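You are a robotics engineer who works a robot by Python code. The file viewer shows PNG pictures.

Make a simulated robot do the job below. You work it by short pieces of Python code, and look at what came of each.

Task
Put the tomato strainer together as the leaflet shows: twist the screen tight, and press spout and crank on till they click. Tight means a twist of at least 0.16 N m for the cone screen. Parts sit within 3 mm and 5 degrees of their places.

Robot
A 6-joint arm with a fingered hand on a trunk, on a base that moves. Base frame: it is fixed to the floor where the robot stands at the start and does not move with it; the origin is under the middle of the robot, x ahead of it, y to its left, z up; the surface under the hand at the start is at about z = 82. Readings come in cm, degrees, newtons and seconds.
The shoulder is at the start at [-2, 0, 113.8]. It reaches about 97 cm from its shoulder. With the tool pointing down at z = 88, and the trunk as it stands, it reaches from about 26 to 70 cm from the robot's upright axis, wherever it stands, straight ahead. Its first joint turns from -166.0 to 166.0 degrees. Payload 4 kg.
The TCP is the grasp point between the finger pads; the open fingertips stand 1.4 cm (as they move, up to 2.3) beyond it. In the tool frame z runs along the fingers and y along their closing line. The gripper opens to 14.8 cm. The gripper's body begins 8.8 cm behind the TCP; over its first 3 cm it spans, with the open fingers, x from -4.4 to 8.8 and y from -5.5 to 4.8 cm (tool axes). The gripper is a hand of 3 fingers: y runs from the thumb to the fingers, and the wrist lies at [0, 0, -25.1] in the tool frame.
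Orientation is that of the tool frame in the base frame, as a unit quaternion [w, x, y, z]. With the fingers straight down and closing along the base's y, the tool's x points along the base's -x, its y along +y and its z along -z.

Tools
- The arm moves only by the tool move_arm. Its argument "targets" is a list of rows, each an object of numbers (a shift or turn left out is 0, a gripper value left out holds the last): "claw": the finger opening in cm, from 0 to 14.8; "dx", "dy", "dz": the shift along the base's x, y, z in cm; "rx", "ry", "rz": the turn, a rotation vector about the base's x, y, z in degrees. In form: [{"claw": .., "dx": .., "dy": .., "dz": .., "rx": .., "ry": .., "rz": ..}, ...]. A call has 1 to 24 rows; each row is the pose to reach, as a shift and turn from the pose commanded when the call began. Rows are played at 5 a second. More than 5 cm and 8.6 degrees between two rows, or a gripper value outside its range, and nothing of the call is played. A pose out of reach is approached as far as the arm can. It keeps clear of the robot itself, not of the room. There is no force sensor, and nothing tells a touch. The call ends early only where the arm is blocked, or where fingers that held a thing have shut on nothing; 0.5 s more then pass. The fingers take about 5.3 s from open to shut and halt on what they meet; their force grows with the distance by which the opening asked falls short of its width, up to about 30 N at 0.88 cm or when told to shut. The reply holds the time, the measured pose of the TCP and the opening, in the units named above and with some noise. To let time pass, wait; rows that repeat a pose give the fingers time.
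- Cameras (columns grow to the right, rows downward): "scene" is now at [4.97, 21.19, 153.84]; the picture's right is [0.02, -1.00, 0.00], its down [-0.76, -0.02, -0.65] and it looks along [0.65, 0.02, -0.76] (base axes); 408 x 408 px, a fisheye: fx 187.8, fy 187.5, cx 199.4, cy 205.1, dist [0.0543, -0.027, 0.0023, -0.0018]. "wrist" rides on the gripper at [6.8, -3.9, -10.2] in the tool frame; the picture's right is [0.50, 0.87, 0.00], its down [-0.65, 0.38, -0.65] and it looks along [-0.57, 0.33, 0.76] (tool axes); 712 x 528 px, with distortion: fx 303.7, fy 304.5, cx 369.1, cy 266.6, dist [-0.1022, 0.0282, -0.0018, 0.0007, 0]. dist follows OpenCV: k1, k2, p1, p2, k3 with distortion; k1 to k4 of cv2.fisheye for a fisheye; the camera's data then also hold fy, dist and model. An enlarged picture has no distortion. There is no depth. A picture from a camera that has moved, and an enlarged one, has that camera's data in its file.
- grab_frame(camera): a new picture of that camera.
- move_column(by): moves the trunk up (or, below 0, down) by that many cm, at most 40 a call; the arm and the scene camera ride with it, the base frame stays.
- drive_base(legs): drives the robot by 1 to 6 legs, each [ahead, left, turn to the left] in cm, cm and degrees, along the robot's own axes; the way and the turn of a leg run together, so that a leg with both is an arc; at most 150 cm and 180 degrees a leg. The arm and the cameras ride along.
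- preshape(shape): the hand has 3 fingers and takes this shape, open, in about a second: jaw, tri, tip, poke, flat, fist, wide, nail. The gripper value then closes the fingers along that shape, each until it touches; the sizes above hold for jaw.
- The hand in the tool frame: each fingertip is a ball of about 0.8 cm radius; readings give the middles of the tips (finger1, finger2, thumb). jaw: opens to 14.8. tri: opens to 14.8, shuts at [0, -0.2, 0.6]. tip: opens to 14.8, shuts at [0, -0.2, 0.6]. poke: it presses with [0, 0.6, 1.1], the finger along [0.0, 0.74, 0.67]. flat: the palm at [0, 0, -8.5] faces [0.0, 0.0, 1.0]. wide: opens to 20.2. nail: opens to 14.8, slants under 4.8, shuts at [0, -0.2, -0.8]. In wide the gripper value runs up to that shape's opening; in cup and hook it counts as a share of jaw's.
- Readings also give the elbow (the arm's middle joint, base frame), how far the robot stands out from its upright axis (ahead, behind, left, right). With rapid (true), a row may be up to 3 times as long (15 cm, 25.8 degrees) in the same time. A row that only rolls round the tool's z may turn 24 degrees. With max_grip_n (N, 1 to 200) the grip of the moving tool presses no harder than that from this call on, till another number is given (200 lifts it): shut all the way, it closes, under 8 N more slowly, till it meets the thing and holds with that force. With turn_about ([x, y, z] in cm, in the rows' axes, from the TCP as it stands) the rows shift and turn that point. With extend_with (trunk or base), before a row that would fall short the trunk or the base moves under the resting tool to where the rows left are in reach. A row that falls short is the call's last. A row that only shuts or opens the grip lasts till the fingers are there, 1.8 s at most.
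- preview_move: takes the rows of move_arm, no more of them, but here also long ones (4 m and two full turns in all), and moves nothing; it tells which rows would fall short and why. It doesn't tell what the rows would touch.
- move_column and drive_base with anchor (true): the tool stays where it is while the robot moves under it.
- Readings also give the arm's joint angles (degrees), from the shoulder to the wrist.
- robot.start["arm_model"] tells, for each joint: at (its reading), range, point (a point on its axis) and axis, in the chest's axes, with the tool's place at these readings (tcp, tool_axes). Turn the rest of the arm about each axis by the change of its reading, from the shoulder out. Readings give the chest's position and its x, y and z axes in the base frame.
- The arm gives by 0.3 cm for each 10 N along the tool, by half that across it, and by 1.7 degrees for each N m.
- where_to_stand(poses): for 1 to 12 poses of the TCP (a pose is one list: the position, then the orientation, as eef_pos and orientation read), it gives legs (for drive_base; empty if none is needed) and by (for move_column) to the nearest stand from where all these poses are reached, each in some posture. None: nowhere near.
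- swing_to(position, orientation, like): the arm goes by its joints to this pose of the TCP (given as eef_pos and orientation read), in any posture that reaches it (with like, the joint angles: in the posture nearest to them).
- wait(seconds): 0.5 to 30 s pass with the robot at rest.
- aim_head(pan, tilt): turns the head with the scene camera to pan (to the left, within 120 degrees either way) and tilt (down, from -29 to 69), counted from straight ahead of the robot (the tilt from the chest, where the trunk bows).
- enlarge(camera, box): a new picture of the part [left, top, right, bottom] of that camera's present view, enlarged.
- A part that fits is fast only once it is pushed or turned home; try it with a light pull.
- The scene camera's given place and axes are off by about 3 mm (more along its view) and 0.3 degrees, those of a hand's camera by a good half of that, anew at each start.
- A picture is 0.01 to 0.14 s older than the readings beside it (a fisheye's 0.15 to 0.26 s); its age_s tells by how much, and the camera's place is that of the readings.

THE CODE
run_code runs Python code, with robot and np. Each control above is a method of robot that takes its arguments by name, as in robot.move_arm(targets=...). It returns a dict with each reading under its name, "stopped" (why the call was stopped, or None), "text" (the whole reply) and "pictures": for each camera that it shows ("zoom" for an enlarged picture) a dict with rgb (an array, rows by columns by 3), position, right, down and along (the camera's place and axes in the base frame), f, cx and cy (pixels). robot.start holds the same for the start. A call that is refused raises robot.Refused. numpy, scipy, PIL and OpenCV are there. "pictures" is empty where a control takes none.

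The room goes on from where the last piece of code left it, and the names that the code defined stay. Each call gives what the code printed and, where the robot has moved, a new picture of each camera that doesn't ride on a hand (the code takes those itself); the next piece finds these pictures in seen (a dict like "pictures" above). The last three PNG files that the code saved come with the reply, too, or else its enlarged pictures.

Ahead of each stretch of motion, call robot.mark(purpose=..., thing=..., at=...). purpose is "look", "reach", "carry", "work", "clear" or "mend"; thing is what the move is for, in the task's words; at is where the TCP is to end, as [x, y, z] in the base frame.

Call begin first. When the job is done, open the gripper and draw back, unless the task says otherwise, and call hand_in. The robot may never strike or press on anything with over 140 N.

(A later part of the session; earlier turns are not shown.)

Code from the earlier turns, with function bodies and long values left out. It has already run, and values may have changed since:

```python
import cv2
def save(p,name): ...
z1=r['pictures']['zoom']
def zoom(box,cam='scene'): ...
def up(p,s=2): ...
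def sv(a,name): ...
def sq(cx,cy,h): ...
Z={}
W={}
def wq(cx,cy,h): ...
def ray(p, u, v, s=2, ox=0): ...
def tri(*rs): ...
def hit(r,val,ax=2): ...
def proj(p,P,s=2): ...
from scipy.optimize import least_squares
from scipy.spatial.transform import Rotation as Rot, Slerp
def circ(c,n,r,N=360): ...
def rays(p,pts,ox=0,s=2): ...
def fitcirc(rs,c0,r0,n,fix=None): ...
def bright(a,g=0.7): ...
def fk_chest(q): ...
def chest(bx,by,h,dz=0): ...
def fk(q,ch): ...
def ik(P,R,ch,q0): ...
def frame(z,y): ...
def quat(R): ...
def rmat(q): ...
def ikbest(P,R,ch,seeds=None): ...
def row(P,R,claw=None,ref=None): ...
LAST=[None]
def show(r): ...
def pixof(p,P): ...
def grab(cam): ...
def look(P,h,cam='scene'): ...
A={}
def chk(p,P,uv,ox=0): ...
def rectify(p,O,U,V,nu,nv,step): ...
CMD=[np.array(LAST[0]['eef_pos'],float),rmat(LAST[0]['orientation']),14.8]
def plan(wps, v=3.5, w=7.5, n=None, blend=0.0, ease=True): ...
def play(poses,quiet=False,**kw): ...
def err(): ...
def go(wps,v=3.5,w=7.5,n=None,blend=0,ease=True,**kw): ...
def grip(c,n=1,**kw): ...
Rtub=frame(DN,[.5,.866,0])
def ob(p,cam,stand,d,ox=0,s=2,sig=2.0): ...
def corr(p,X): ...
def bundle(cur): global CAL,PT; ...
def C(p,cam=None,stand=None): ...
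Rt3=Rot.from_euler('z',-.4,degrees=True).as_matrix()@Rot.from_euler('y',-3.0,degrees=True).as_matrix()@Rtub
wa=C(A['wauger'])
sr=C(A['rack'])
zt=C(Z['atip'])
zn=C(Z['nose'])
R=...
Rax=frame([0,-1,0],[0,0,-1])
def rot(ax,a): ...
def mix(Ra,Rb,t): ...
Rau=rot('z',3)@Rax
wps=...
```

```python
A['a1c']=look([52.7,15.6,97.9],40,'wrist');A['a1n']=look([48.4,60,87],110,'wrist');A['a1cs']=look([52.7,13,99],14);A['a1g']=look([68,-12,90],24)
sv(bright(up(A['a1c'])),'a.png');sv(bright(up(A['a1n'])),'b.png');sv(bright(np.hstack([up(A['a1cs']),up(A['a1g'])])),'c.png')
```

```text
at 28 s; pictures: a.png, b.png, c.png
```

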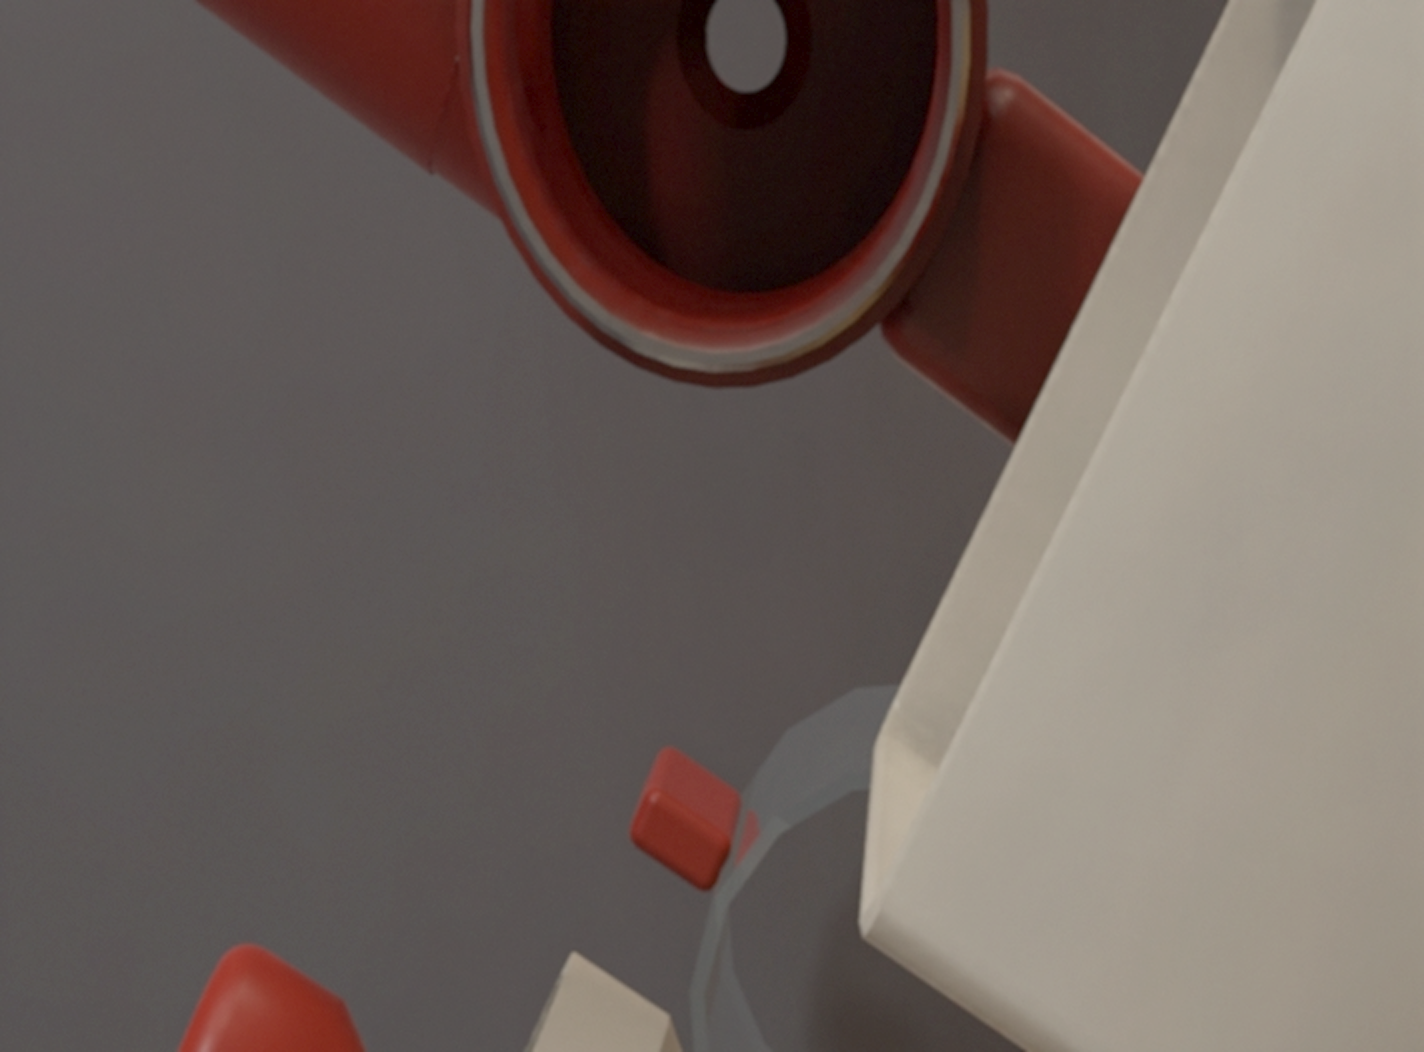

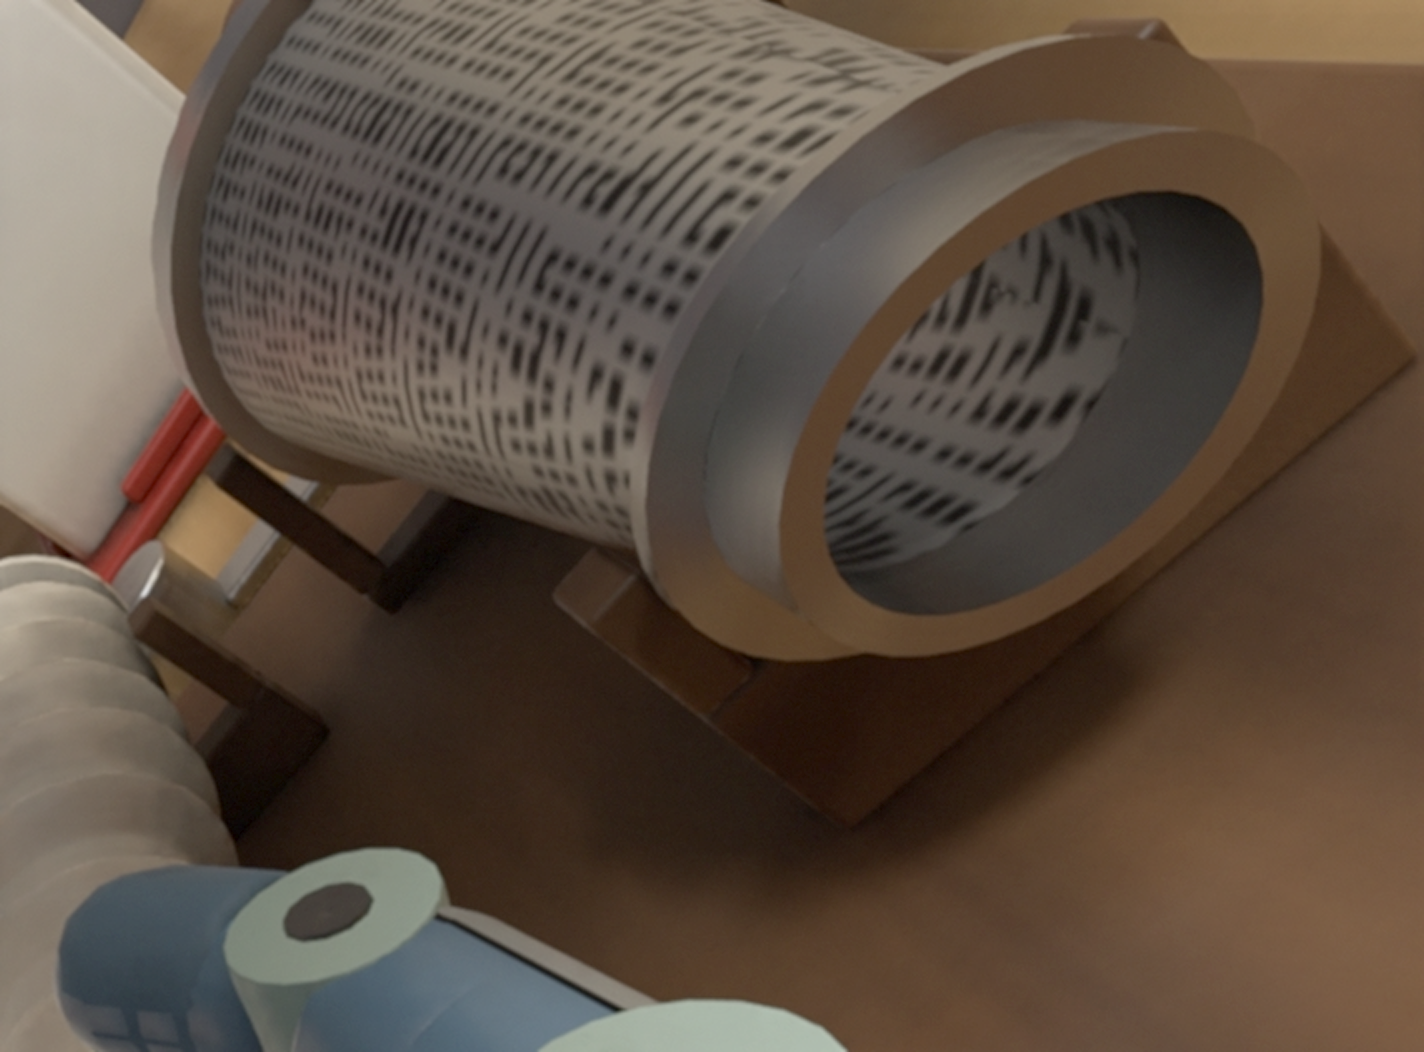

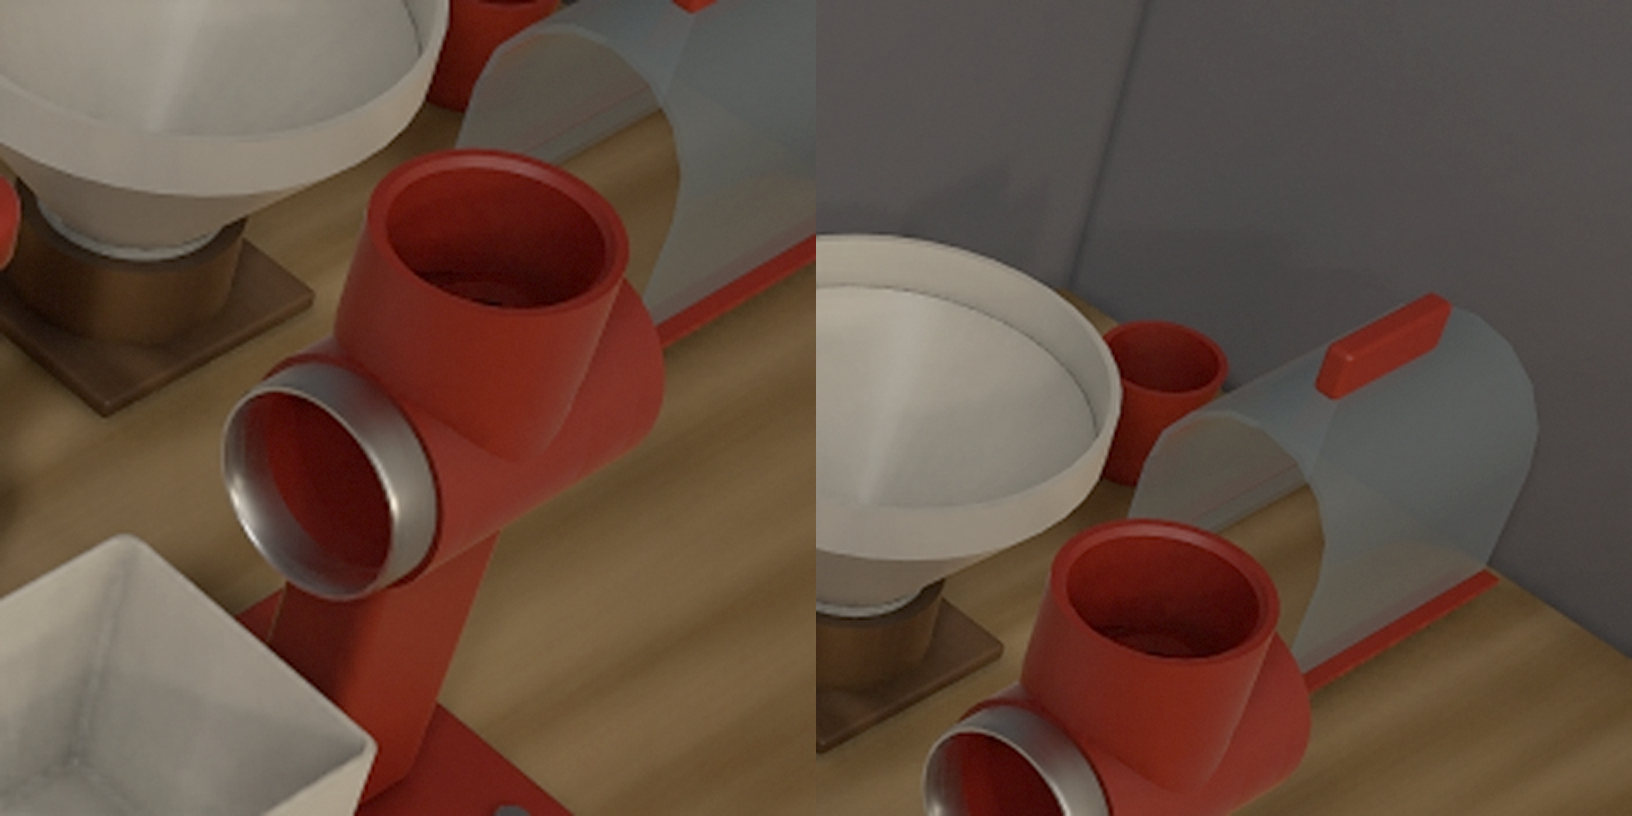

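```python
ob(A['a1t'],'s',1,dict(bolt=(1593,422)),ox=816)
ob(A['a1g'],'s',1,dict(gL=(1340,350),gR=(1442,300)),ox=816,sig=2.5)
ob(A['a1c'],'w',1,dict(gL=(643,810)),sig=8)
ob(Z['right'],'s',0,dict(gL=(1266,308),gR=(1418,311)),ox=816,sig=2.5);ob(W['right'],'w',0,dict(gL=(592,707),gR=(239,564)),sig=4)
ob(A['a1'],'w',1,dict(leafBL=(890,877),leafTR=(443,303)),sig=2)
ob(z1,'s',0,dict(leafTR=(382,89)),s=1,sig=1)
ob(A['a1z'],'w',1,dict(hub=(699,119),pl=(187,8)),sig=4)
ob(A['a1cs'],'s',1,dict(hsL=(107,405),hsR=(314,291)),sig=3)
bundle(1)
wa=C(A['wauger']);sr=C(A['rack']);zl=C(Z['left']);zt=C(Z['atip']);zn=C(Z['nose']);az=C(A['a1z']);an=C(A['a1n'])
print('auger tip',fitcirc(rays(wa,[(1310,805),(1295,848),(1258,888)])+rays(sr,[(46,430),(70,472)])+rays(az,[(692,940),(730,895),(800,878),(860,888),(877,925),(840,968),(770,985),(715,972)]),[58,65.4,87.3],1,[0,1,0]))
print('auger end',fitcirc(rays(wa,[(215,290),(230,180),(262,80),(300,10)])+rays(C(W['left']),[(420,715),(450,645),(530,603),(583,660),(545,755),(465,800)])+rays(sr,[(474,143),(505,170),(531,235)])+rays(az,[(490,185),(530,128),(600,99),(660,115)]),[58,44.2,87.3],2.5,[0,1,0]))
print('screen tip',fitcirc(rays(sr,[(233,548),(270,618),(258,583)])+rays(zn,[(311,390),(317,345),(320,445)])+rays(wa,[(1383,307)])+rays(an,[(780,530),(830,370),(950,235),(1100,143),(1200,129),(1300,185),(1320,280),(1270,420),(1130,570),(930,655),(820,630)]),[48,62,87.3],1.7,[0,1,0]))
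print('flange',fitcirc(rays(sr,[(257,520),(312,613),(290,565)])+rays(wa,[(1310,288)])+rays(an,[(645,500),(700,310),(830,170),(950,80),(1110,36),(1220,80),(690,625),(790,660)]),[48,60.4,87.3],2.1,[0,1,0]))
cs=C(A['a1cs']);cw=C(A['a1c'])
R=rays(C(W['tub']),[(1352,50),(1343,120),(1310,205),(1270,275),(1225,330)])+rays(C(Z['tub']),[(1216,560),(1215,640),(1218,700)],ox=816)+rays(cs,[(222,460),(235,405),(275,387),(330,405),(380,465),(397,535),(383,585),(335,601),(280,578),(235,515)])+rays(cw,[(475,30),(510,200),(600,320),(725,365),(850,320),(935,190),(966,30)])
print('collar',fitcirc(R,[52.3,15.7,98.4],3,[0,1,0]))
R=rays(cw,[(510,230),(600,343),(725,387),(850,345),(960,180),(987,30)])+rays(cs,[(270,373),(310,353),(360,367),(415,425),(440,500),(425,560)])+rays(C(W['tub']),[(1285,10),(1262,110),(1200,225)])
print('barrel front',fitcirc(R,[52.3,14,98.4],3.2,[0,1,0]))
R=rays(cs,[(627,277),(652,320),(665,375),(655,420)])+rays(C(Z['base']),[(730,226),(738,290),(733,370),(725,402)])+rays(C(W['body']),[(462,341),(405,470),(354,589)])
print('barrel back',fitcirc(R,[52.65,6,97.9],3.2,[0,1,0]))
print('hole',hit(ray(cw,746,38),6.0,1),'r',hit(ray(cw,787,38),6,1)-hit(ray(cw,746,38),6,1), 'bore',hit(ray(cw,552,30),7,1),hit(ray(cw,938,30),7,1))
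# room corner
def vplane(p,a,b,ox=0):
    o,d=ray(p,*a,ox=ox);o,d2=ray(p,*b,ox=ox);return [(np.r_[o[:2],0],np.r_[x[:2],0]/np.linalg.norm(x[:2])) for x in (d,d2)]
print('corner',tri(*(vplane(C(A['a1g']),(1148,5),(1071,285),816)+vplane(C(A['a1']),(220,15),(640,238))+vplane(C(Z['corner']),(312,330),(150,665))+vplane(C(W['right']),(440,915),(260,1040)))))
R=rays(C(W['right']),[(494,790),(520,743),(580,732),(640,750),(520,850),(590,905)])+rays(C(Z['right']),[(1177,272),(1225,234),(1270,244),(1301,275)],ox=816)+rays(C(A['a1g']),[(1110,330),(1150,320),(1200,334),(1227,365),(1205,392),(1165,398),(1125,388)],ox=816)
print('spout top',fitcirc(R,[75,-19,86],2.4,[0,0,1]))
```

```text
{'s': array([-0.02, -0.  , -0.74,  0.09,  0.01, -0.05]), 'w': array([ 0.08,  0.1 ,  0.16,  0.19, -0.25, -0.16]), 0: array([ 0.11, -0.04,  0.04])} rms 0.8393093078939393
  big hsR w 0 [-1.63  0.57]
  big hsR s 0 [-2.61  0.21]
  big pl w 1 [0.01 1.74]
  big shaft w 1 [1.98 0.06]
  big hub w 1 [-2.01  2.38]
  big pl w 1 [ 3.88 -4.54]
{'armend': [45.73, 38.41, 82.35], 'bFL': [62.22, 66.79, 82.9], 'bNL': [43.39, 66.58, 82.94], 'bNR': [43.79, 40.79, 82.55], 'bolt': [48.18, 6.99, 83.06], 'gL': [65.05, -15.12, 94.75], 'gR': [65.35, -21.09, 94.43], 'hsL': [68.83, 4.54, 82.52], 'hsR': [68.79, -5.25, 82.68], 'hub': [56.22, 38.31, 84.5], 'leafBL': [65.28, 67.74, 82.67], 'leafBR': [65.69, 25.91, 82.46], 'leafTR': [80.42, 25.93, 108.58], 'pFL': [59.17, 30.4, 82.41], 'pFR': [58.88, 5.2, 83.17], 'pNL': [46.26, 30.32, 82.44], 'pNR': [46.31, 5.19, 82.69], 'pl': [65.79, 16.58, 99.16], 'shaft': [58.15, 40.87, 87.18]}
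auger tip (array([57.88, 65.91, 87.28,  1.  ]), 0.071)
auger end (array([58.11, 44.44, 87.1 ,  2.74]), 0.126)
screen tip (array([48.37, 62.04, 87.28,  1.66]), 0.163)
flange (array([48.38, 60.65, 87.17,  2.1 ]), 0.125)
collar (array([52.69, 15.67, 98.02,  3.06]), 0.183)
barrel front (array([52.77, 14.38, 98.04,  3.28]), 0.079)
barrel back (array([53.13,  6.07, 97.78,  3.73]), 0.064)
hole [52.82  6.   98.09] r [-0.29  0.   -0.51] bore [ 54.08   7.   100.47] [51.38  7.   95.76]
corner (array([ 87.35, -28.09,   0.  ]), 0.77)
spout top (array([ 75.21, -19.38,  86.65,   2.74]), 0.145)
at 28 s; pictures: none, as the robot has not moved
```

```python
ps=plan([([58.0,63.75,87.2],Rau,4.4)],v=1.3)
ps+=[(ps[-1][0],ps[-1][1],0.0)]
r=play(ps)
A['a2z']=zoom(wq(369,170,170),'wrist')
robot.mark(purpose='carry',thing='auger',at=[52.7,26.5,98])
r=go([(CMD[0]+[0,0,2.0],)],v=.7)
A['a3z']=zoom(wq(369,170,170),'wrist')
sv(up(A['a2z']),'a.png');sv(up(A['a3z']),'b.png')
```

```text
t 34.3 stopped None pos [57.92, 63.67, 87.41] q [0.019, -0.017, 0.709, -0.705] w 3.18 
 tips [[2.35, 0.91, 0.62], [-2.83, 1.53, 0.54], [-0.01, -1.34, 0.33]] J [-41.3, 76.9, 0.0, 67.6, -57.2, 111.2, -22.3] base [16.28, 48.6, -0.1] trunk [-28.7, 3.0]
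 err [-0.08 -0.08  0.21] [ 0.33 -0.15 -0.08]
t 35.7 stopped None pos [58.09, 63.67, 89.17] q [0.021, -0.019, 0.71, -0.704] w 3.0 
 tips [[2.47, 0.78, 0.62], [-2.83, 1.85, 0.69], [0.01, -0.8, 0.07]] J [-41.4, 74.0, 0.0, 70.4, -57.3, 111.0, -22.4] base [16.29, 48.6, -0.1] trunk [-28.7, 3.0]
 err [ 0.09 -0.08 -0.03] [ 0.49 -0.15  0.24]
at 36 s; pictures: scene, a.png, b.png
```

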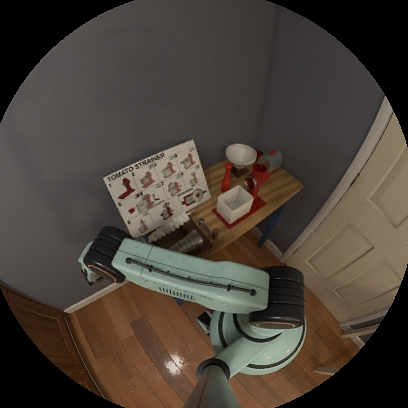

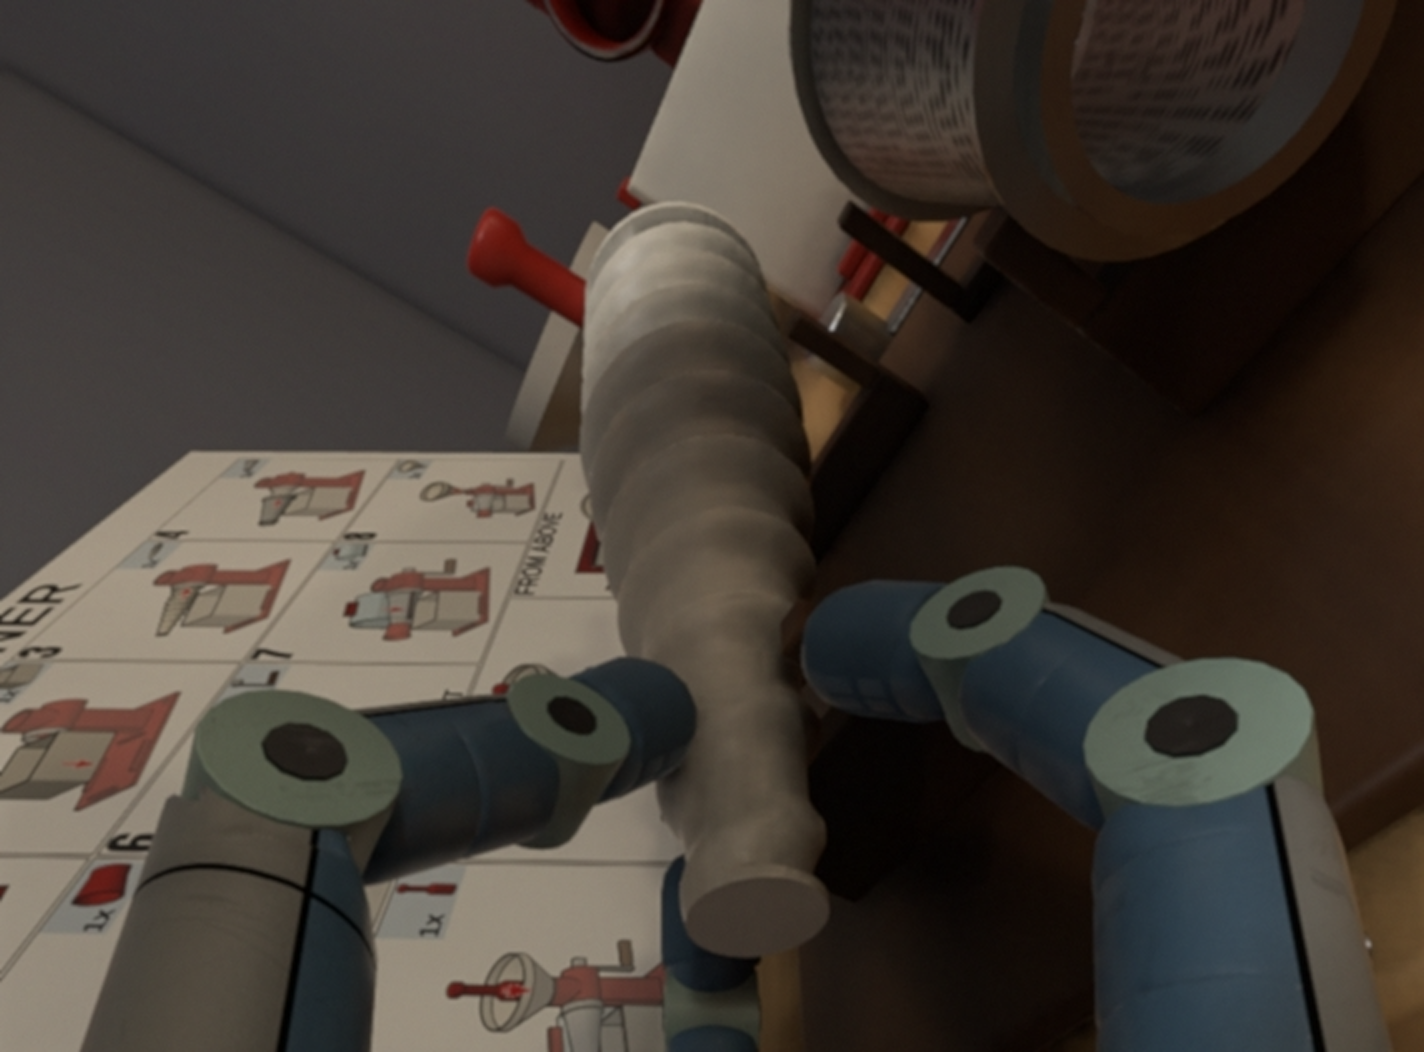

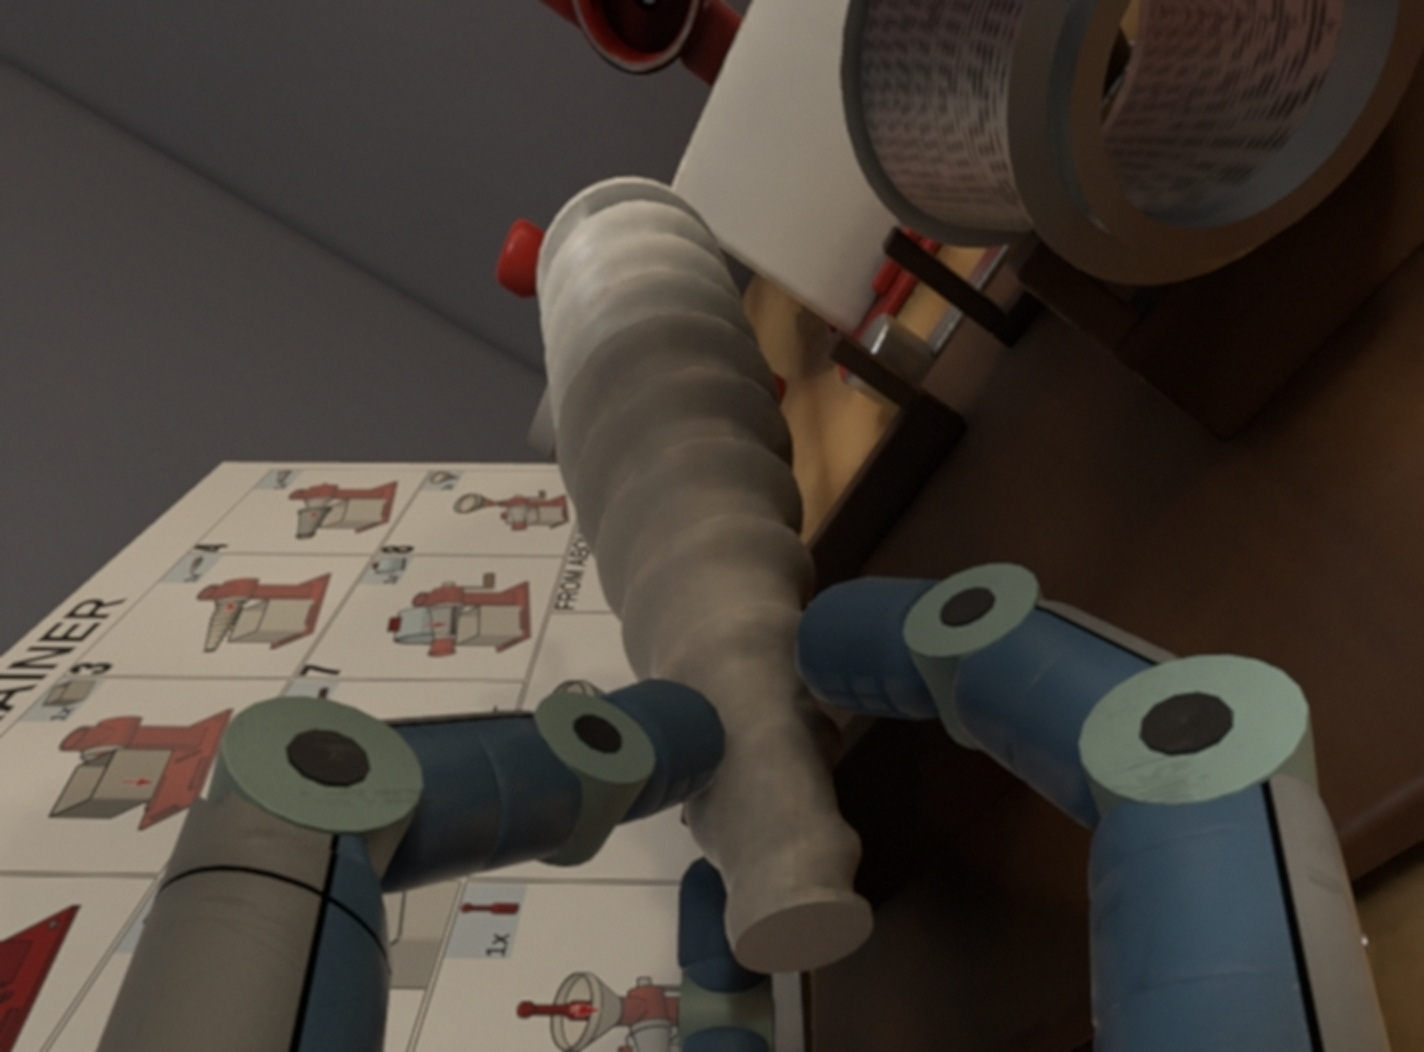

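```python
def tipsW(r=None):
    r=r or LAST[0];return np.array(r['fingertips'])@rmat(r['orientation']).T+np.array(r['eef_pos'])
print(tipsW())
a2=C(A['a2z']);a3=C(A['a3z'])
for p,t,e in [(a2,[(686,912),(720,882),(780,877),(828,905),(800,943),(750,955),(705,943)],[(590,275),(620,222),(675,201),(730,225),(766,280)]),(a3,[(735,940),(765,908),(830,896),(872,922),(840,960),(785,973),(748,963)],[(540,255),(575,197),(630,177),(685,200),(722,255)])]:
    print('tip',fitcirc(rays(p,t),[58,65.9,87.3],1,[0,1,0],fix=[1]),fitcirc(rays(p,t),[58,65.9,87.3],1,[0,1,0],fix=[3]),'end',fitcirc(rays(p,e),[58,44.5,87.3],2.7,[0,1,0],fix=[1]))
p=C(zoom(wq(385,235,85),'wrist'));im=bright(up(p),.55)
for T in tipsW():
    uv=proj(p,T)[0];rr=0.8*p['f']*2/((T-p['position'])@p['along']);cv2.circle(im,tuple(int(x) for x in uv),int(rr),(255,255,0),1)
sv(im,'a.png')
A['a3s']=look([57,54,88],28);sv(bright(up(A['a3s'])),'b.png');sv(bright(up(grab('wrist'))),'c.png')
```

```text
[[55.66 62.92 88.38]
 [60.96 63.16 87.32]
 [58.08 63.59 89.97]]
tip (array([58.17, 65.9 , 86.5 ,  0.9 ]), 0.078) (array([58.99, 65.06, 85.98,  1.  ]), 0.081) end (array([57.14, 44.5 , 89.62,  2.71]), 0.041)
tip (array([58.4 , 65.9 , 87.64,  0.9 ]), 0.092) (array([59.21, 65.08, 87.04,  1.  ]), 0.107) end (array([57.77, 44.5 , 92.75,  2.79]), 0.018)
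at 39 s; pictures: a.png, b.png, c.png
```

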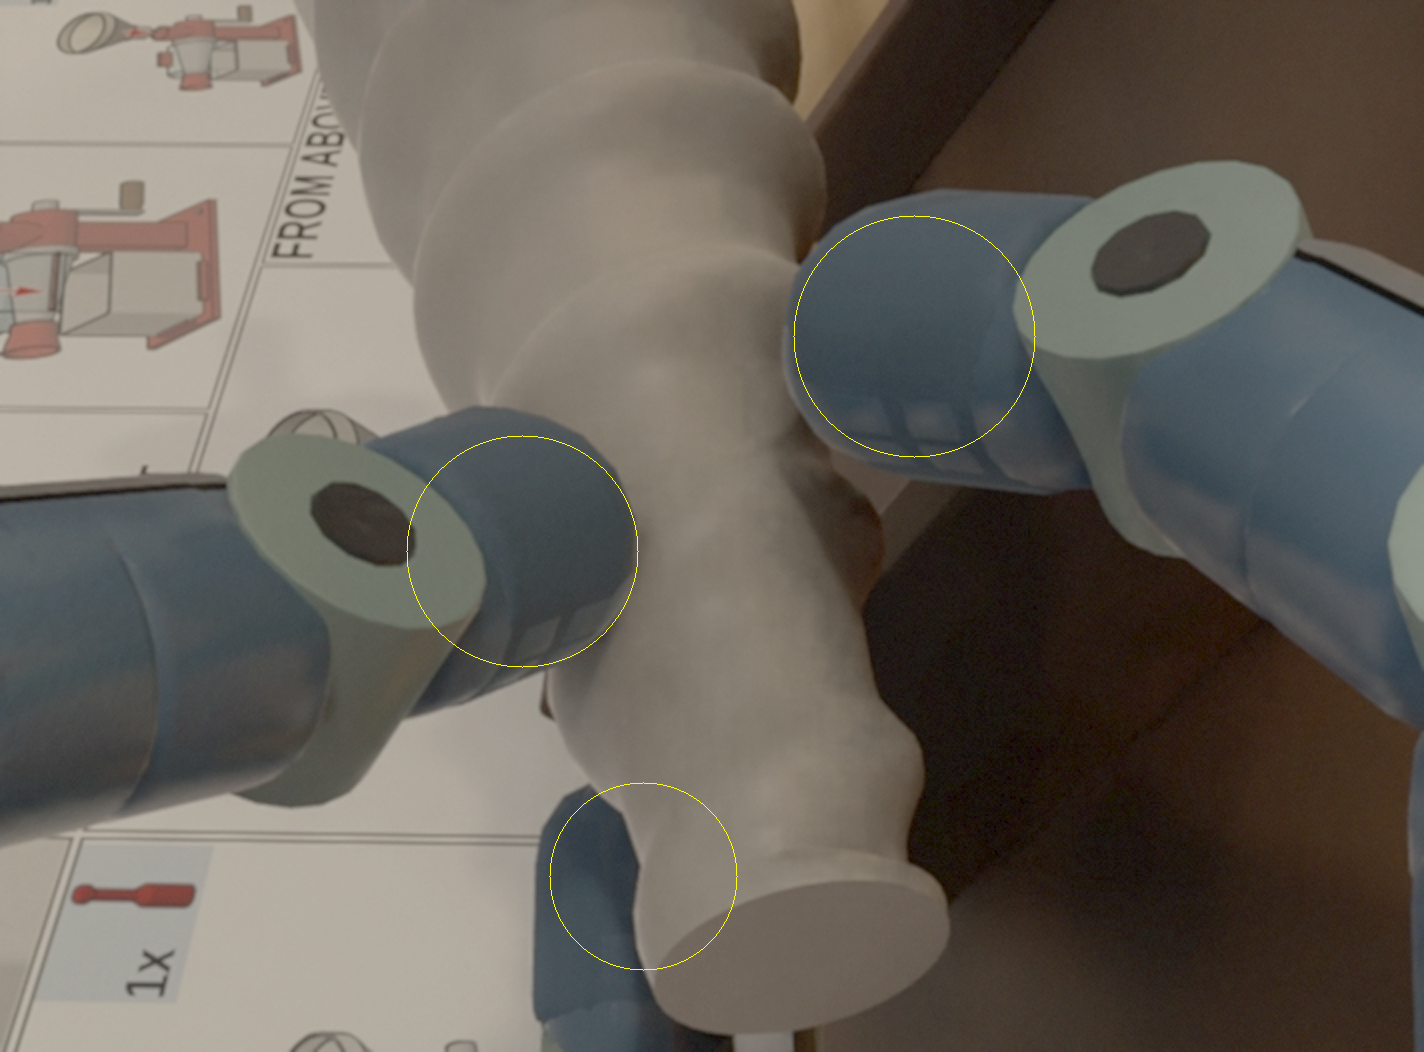

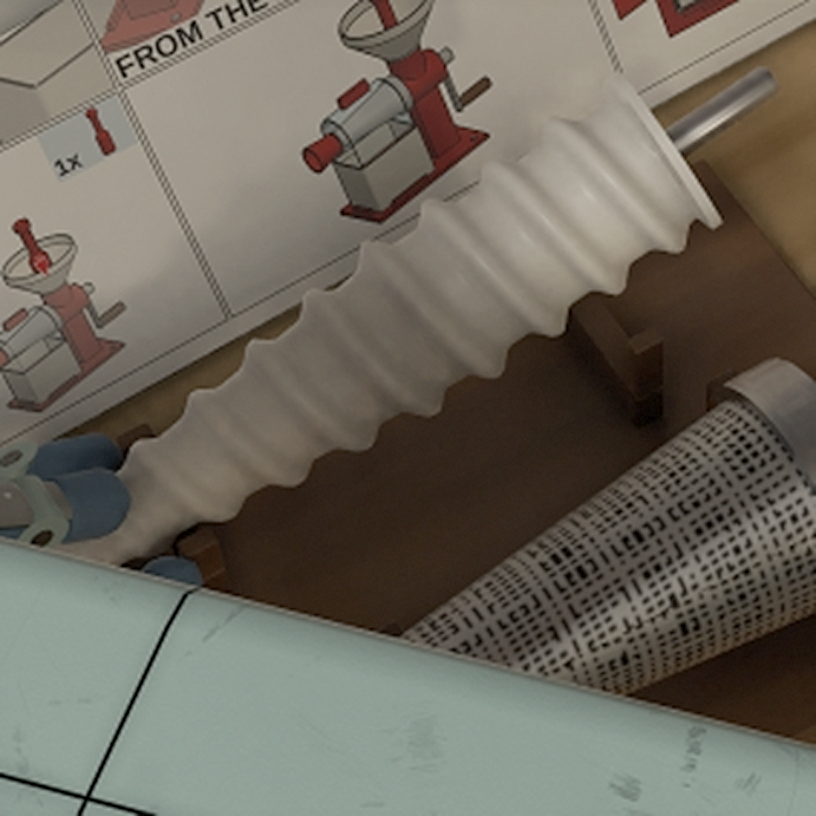

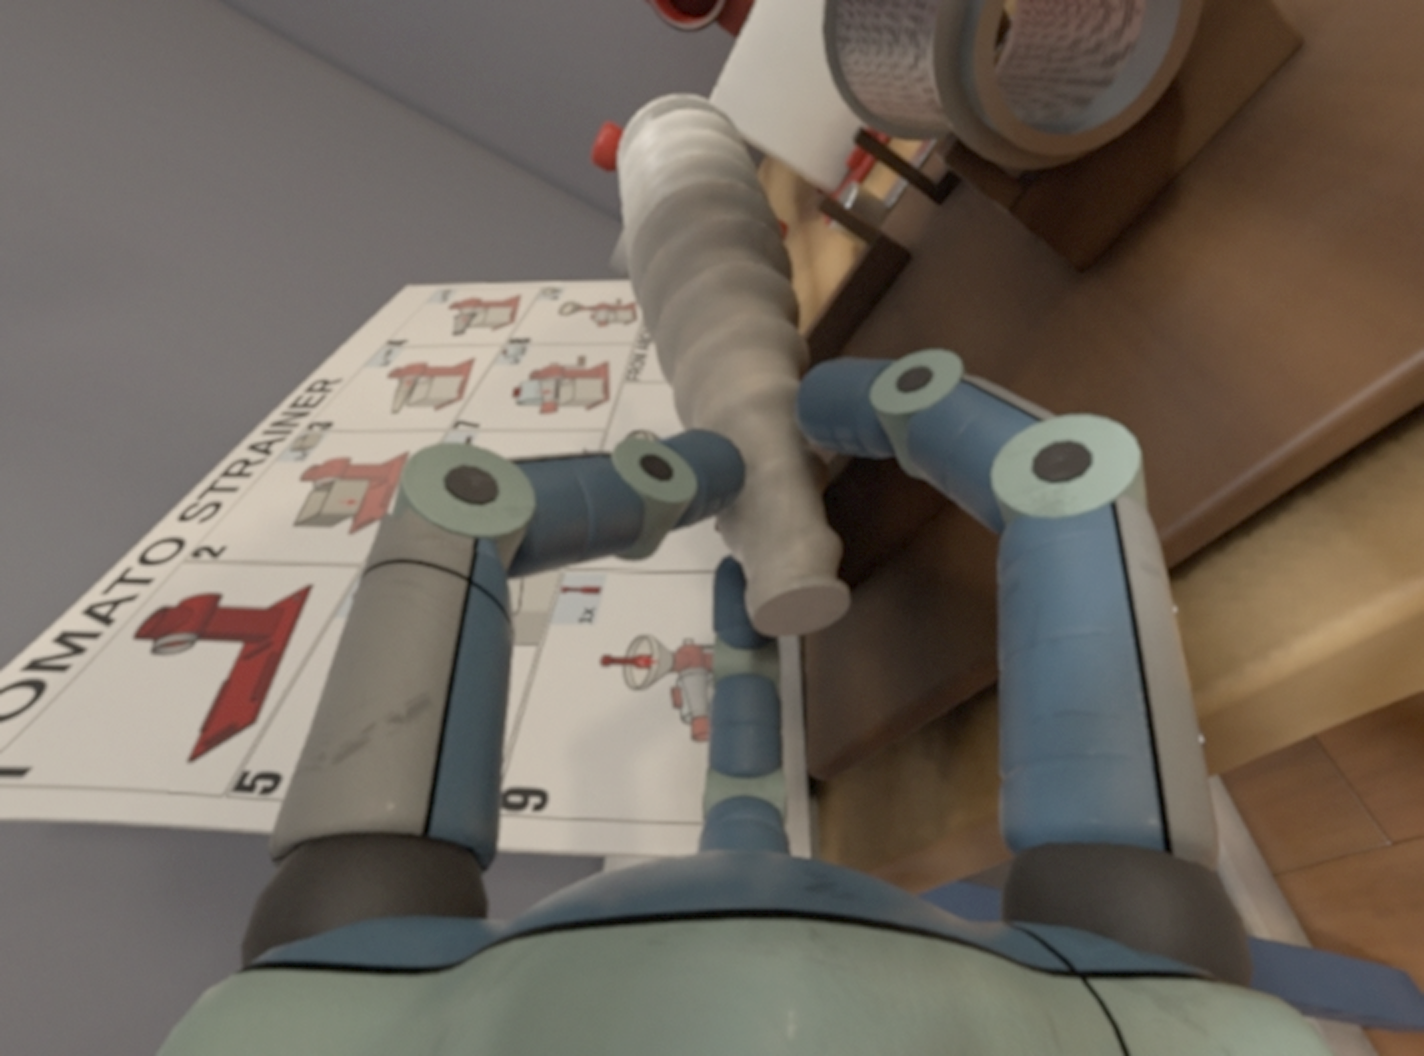

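```python
g=robot.grab_frame(camera='wrist');print(g['text'])
p=C(zoom(wq(369,170,170),'wrist'));A['a4z']=p;s=C(look([57,62,88],12));A['a4s']=s
sv(up(p),'a.png');sv(bright(up(s,3),.6),'b.png')
s3=C(A['a3s'])
n=np.array([0.03,1,-.24])
print('end',fitcirc(rays(a3,[(540,255),(575,197),(630,177),(685,200),(722,255)])+rays(s3,[(620,75),(722,222),(665,125)]),[58,44.5,92],2.7,n))
print('tip',fitcirc(rays(a3,[(735,940),(765,908),(830,896),(872,922),(840,960),(785,973),(748,963)]),[58,65.9,87.3],1,n,fix=[3]))
```

```text
taken
end (array([57.56, 45.05, 92.82,  2.7 ]), 0.053)
tip (array([58.57, 65.71, 87.49,  1.  ]), 0.035)
at 41 s; pictures: a.png, b.png
```

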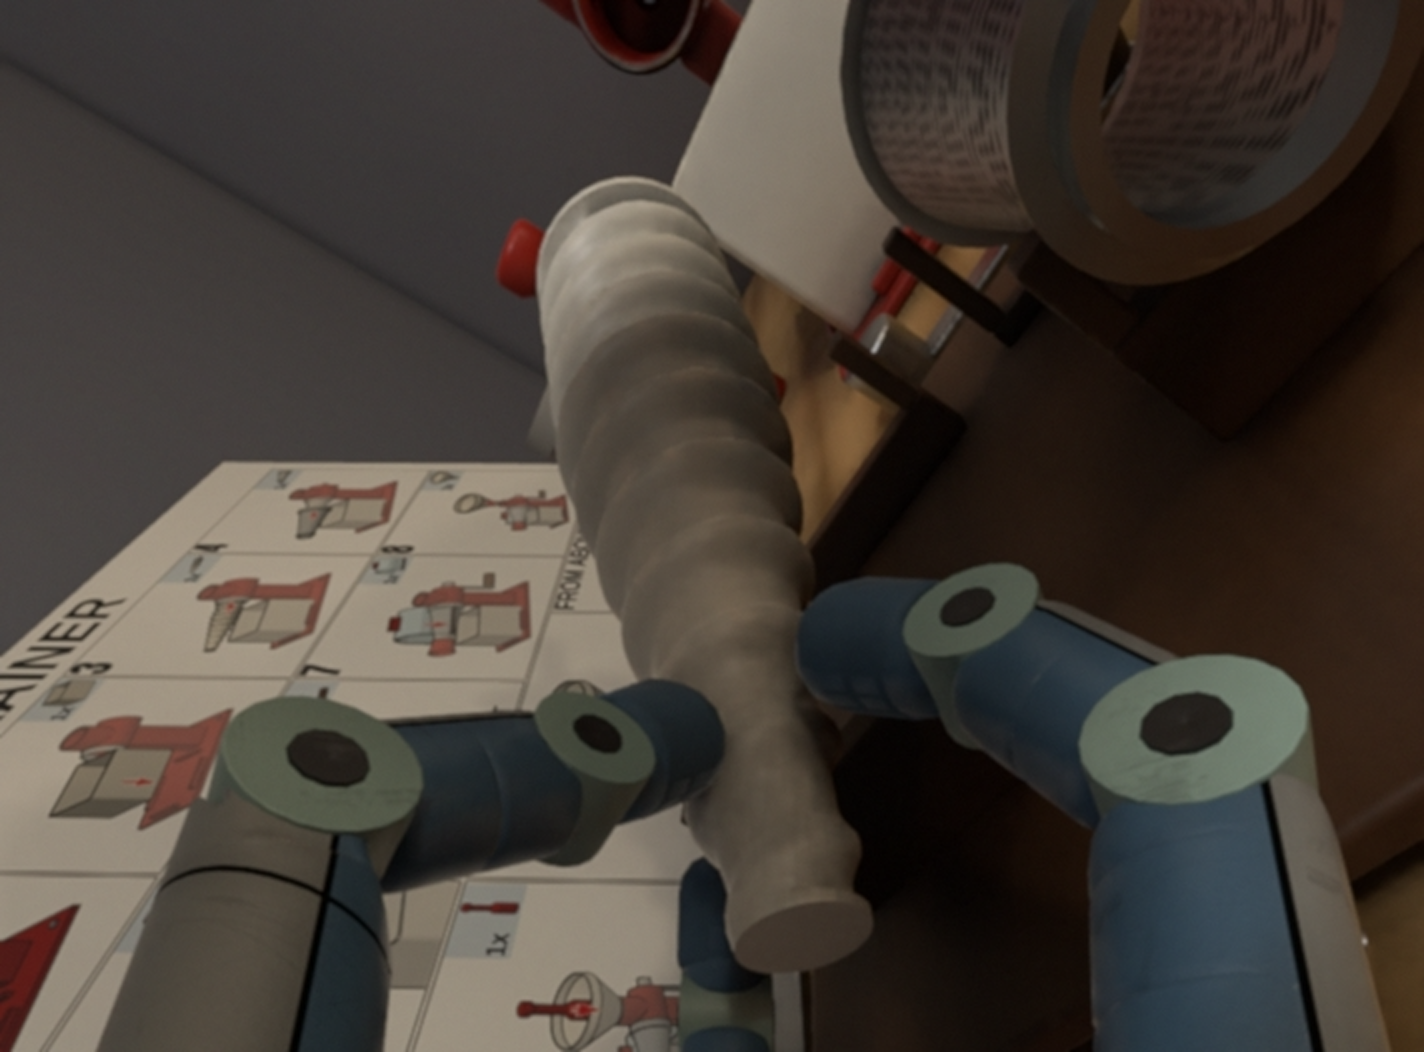

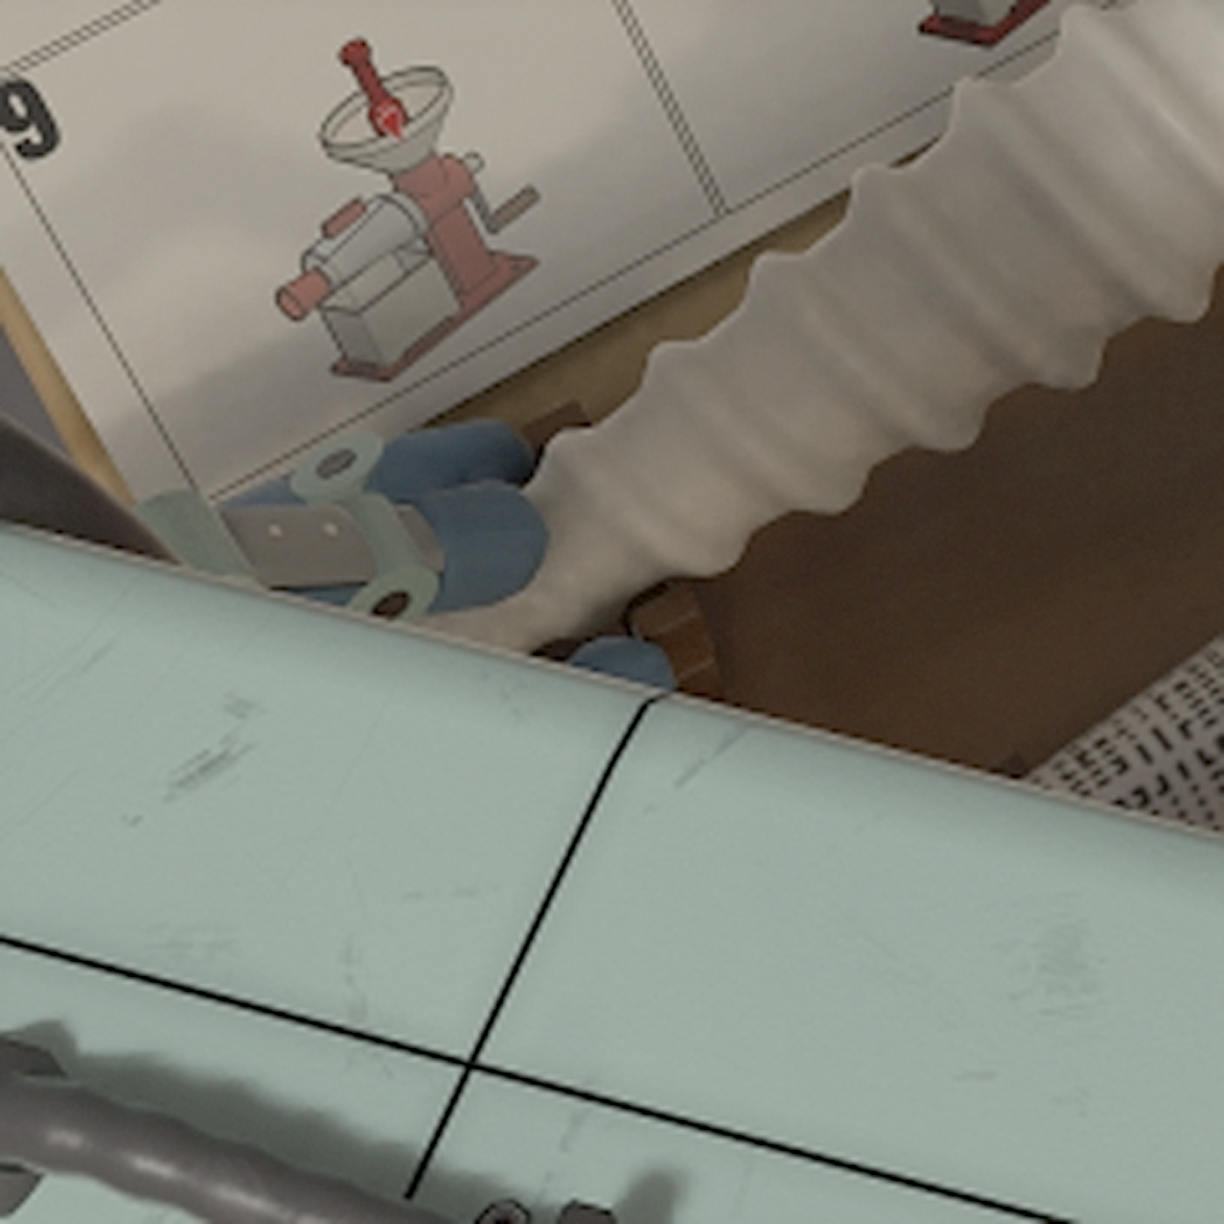

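```python
def lined(o,d,P,u):
    n=np.cross(d,u);n/=np.linalg.norm(n);dist=abs((o-P)@n)
    Aa=np.stack([u,-d],1);t=np.linalg.lstsq(Aa,o-P,rcond=None)[0];return dist,t[0]
# profile from the resting pose
P0=np.array([57.88,65.91,87.28]);u0=np.array([58.11,44.44,87.1])-P0;u0/=np.linalg.norm(u0)
prof=sorted([lined(*ray(wa,*uv),P0,u0)[::-1] for uv in [(415,50),(533,132),(643,211),(752,288),(850,369),(940,453),(1026,533),(1112,610),(1192,686),(1270,758),(1172,850),(1075,807),(983,765),(885,722),(785,675),(681,629),(581,567),(482,501),(372,433)]])
print(np.array(prof).T)
pr=np.array(prof)
rs=rays(s,[(565,432),(665,343),(763,254),(863,168),(965,81),(725,575),(840,512),(960,448),(1075,386),(1195,320)],s=3)+rays(p,[(540,255),(722,255),(622,625),(857,850),(727,915),(872,922),(812,570),(803,505)])
def f(x):
    P=np.array([x[0],65.8,x[1]]);u=np.array([x[2],45,x[3]])-P;u/=np.linalg.norm(u)
    return [lined(o,d,P,u)[0]-np.interp(lined(o,d,P,u)[1],pr[:,0],pr[:,1]) for o,d in rs]
so=least_squares(f,[58.4,87.6,57.6,92.8]);print(so.x,so.fun)
P=np.array([so.x[0],65.8,so.x[1]]);u=np.array([so.x[2],45,so.x[3]])-P;u/=np.linalg.norm(u)
for T in tipsW(): print(np.linalg.norm(np.cross(T-P,u)),(T-P)@u)
print(proj(s,[[56.04,61.89,87.02],[60.06,61.89,87.16]],3))
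r=robot.preview_move(targets=[dict(dz=0)]);print(r['text'])
```

```text
[[ 1.09  1.93  3.2   4.13  5.29  6.17  7.41  8.27  9.45 10.38 11.51 12.48 13.58 14.56 15.71 16.58 17.78 18.71 19.9 ]
 [ 1.15  1.25  1.43  1.55  1.74  1.81  2.    2.11  2.28  2.35  2.57  2.64  2.73  2.65  2.75  2.59  2.78  2.6   2.78]]
[58.08 87.94 57.77 92.45] [-0.04 -0.03 -0.03 -0.05 -0.1   0.04  0.03  0.   -0.03  0.02 -0.   -0.12 -0.08 -0.13 -0.22 -0.24 -0.06 -0.04]
2.3809269581315187 2.9438927574905307
3.140074481932837 2.4107027728016717
1.5172313752682227 2.587733692171675
[[677.31 671.31]
 [565.65 482.01]]
every row is in reach
fingertips at the last pose, as now bent (base frame): [[55.6, 63.0, 88.5], [60.8, 63.2, 87.5], [58.0, 63.6, 90.1]]
at 43 s; pictures: scene
```

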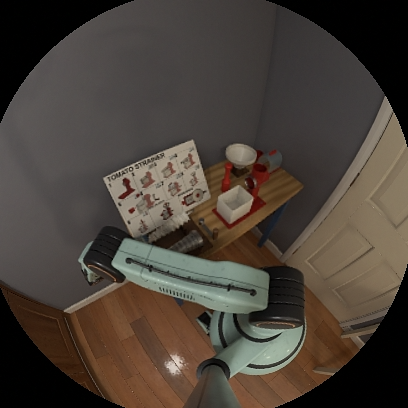

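```python
robot.mark(purpose='mend',thing='auger cradle',at=[58.0,63.75,87.3])
ps=plan([([58.0,63.75,87.2],Rau,0)],v=.4)
r=play(ps)
r=grip(3.0)
r=grip(3.5)
r=grip(5.6)
A['a5z']=zoom(wq(369,170,170),'wrist');A['a5s']=look([54,52,88],30);A['a5']=grab('wrist')
sv(up(A['a5z']),'a.png');sv(bright(up(A['a5s'])),'b.png');sv(bright(up(A['a5'])),'c.png')
```

```text
t 45.2 stopped None pos [57.93, 63.7, 87.6] q [0.021, -0.018, 0.708, -0.706] w 2.89 
 tips [[2.26, 0.48, 0.54], [-2.9, 1.62, 0.68], [0.06, -0.98, 0.22]] J [-41.3, 76.7, 0.0, 67.9, -57.4, 111.2, -22.1] base [16.28, 48.6, -0.1] trunk [-28.7, 3.0]
 err [-0.07 -0.05  0.4 ] [ 0.17 -0.24  0.16]
t 46.0 stopped None pos [58.08, 63.83, 87.23] q [0.019, -0.019, 0.708, -0.706] w 3.21 
 tips [[2.41, 0.6, 0.67], [-2.85, 1.18, 0.64], [0.07, -2.14, 0.58]] J [-41.3, 77.1, 0.0, 67.5, -57.5, 111.3, -22.3] base [16.29, 48.6, -0.1] trunk [-28.7, 3.0]
 err [0.08 0.08 0.03] [0.16 0.   0.08]
t 46.7 stopped None pos [58.07, 63.82, 87.25] q [0.019, -0.02, 0.707, -0.706] w 3.57 
 tips [[2.68, 1.41, 0.69], [-2.55, 1.38, 0.72], [0.03, -2.57, 0.65]] J [-41.3, 77.1, 0.0, 67.4, -57.5, 111.4, -22.5] base [16.29, 48.6, -0.1] trunk [-28.7, 3.0]
 err [0.07 0.07 0.05] [0.08 0.08 0.16]
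t 47.5 stopped None pos [58.0, 63.73, 87.24] q [-0.019, 0.018, -0.707, 0.707] w 5.53 
 tips [[3.13, 1.96, 0.45], [-2.9, 1.82, 0.54], [-0.04, -3.62, 0.69]] J [-41.3, 77.1, 0.0, 67.5, -57.4, 111.3, -22.4] base [16.28, 48.6, -0.1] trunk [-28.7, 3.0]
 err [ 0.   -0.02  0.04] [ 0.   -0.08 -0.  ]
at 48 s; pictures: scene, a.png, b.png, c.png
```

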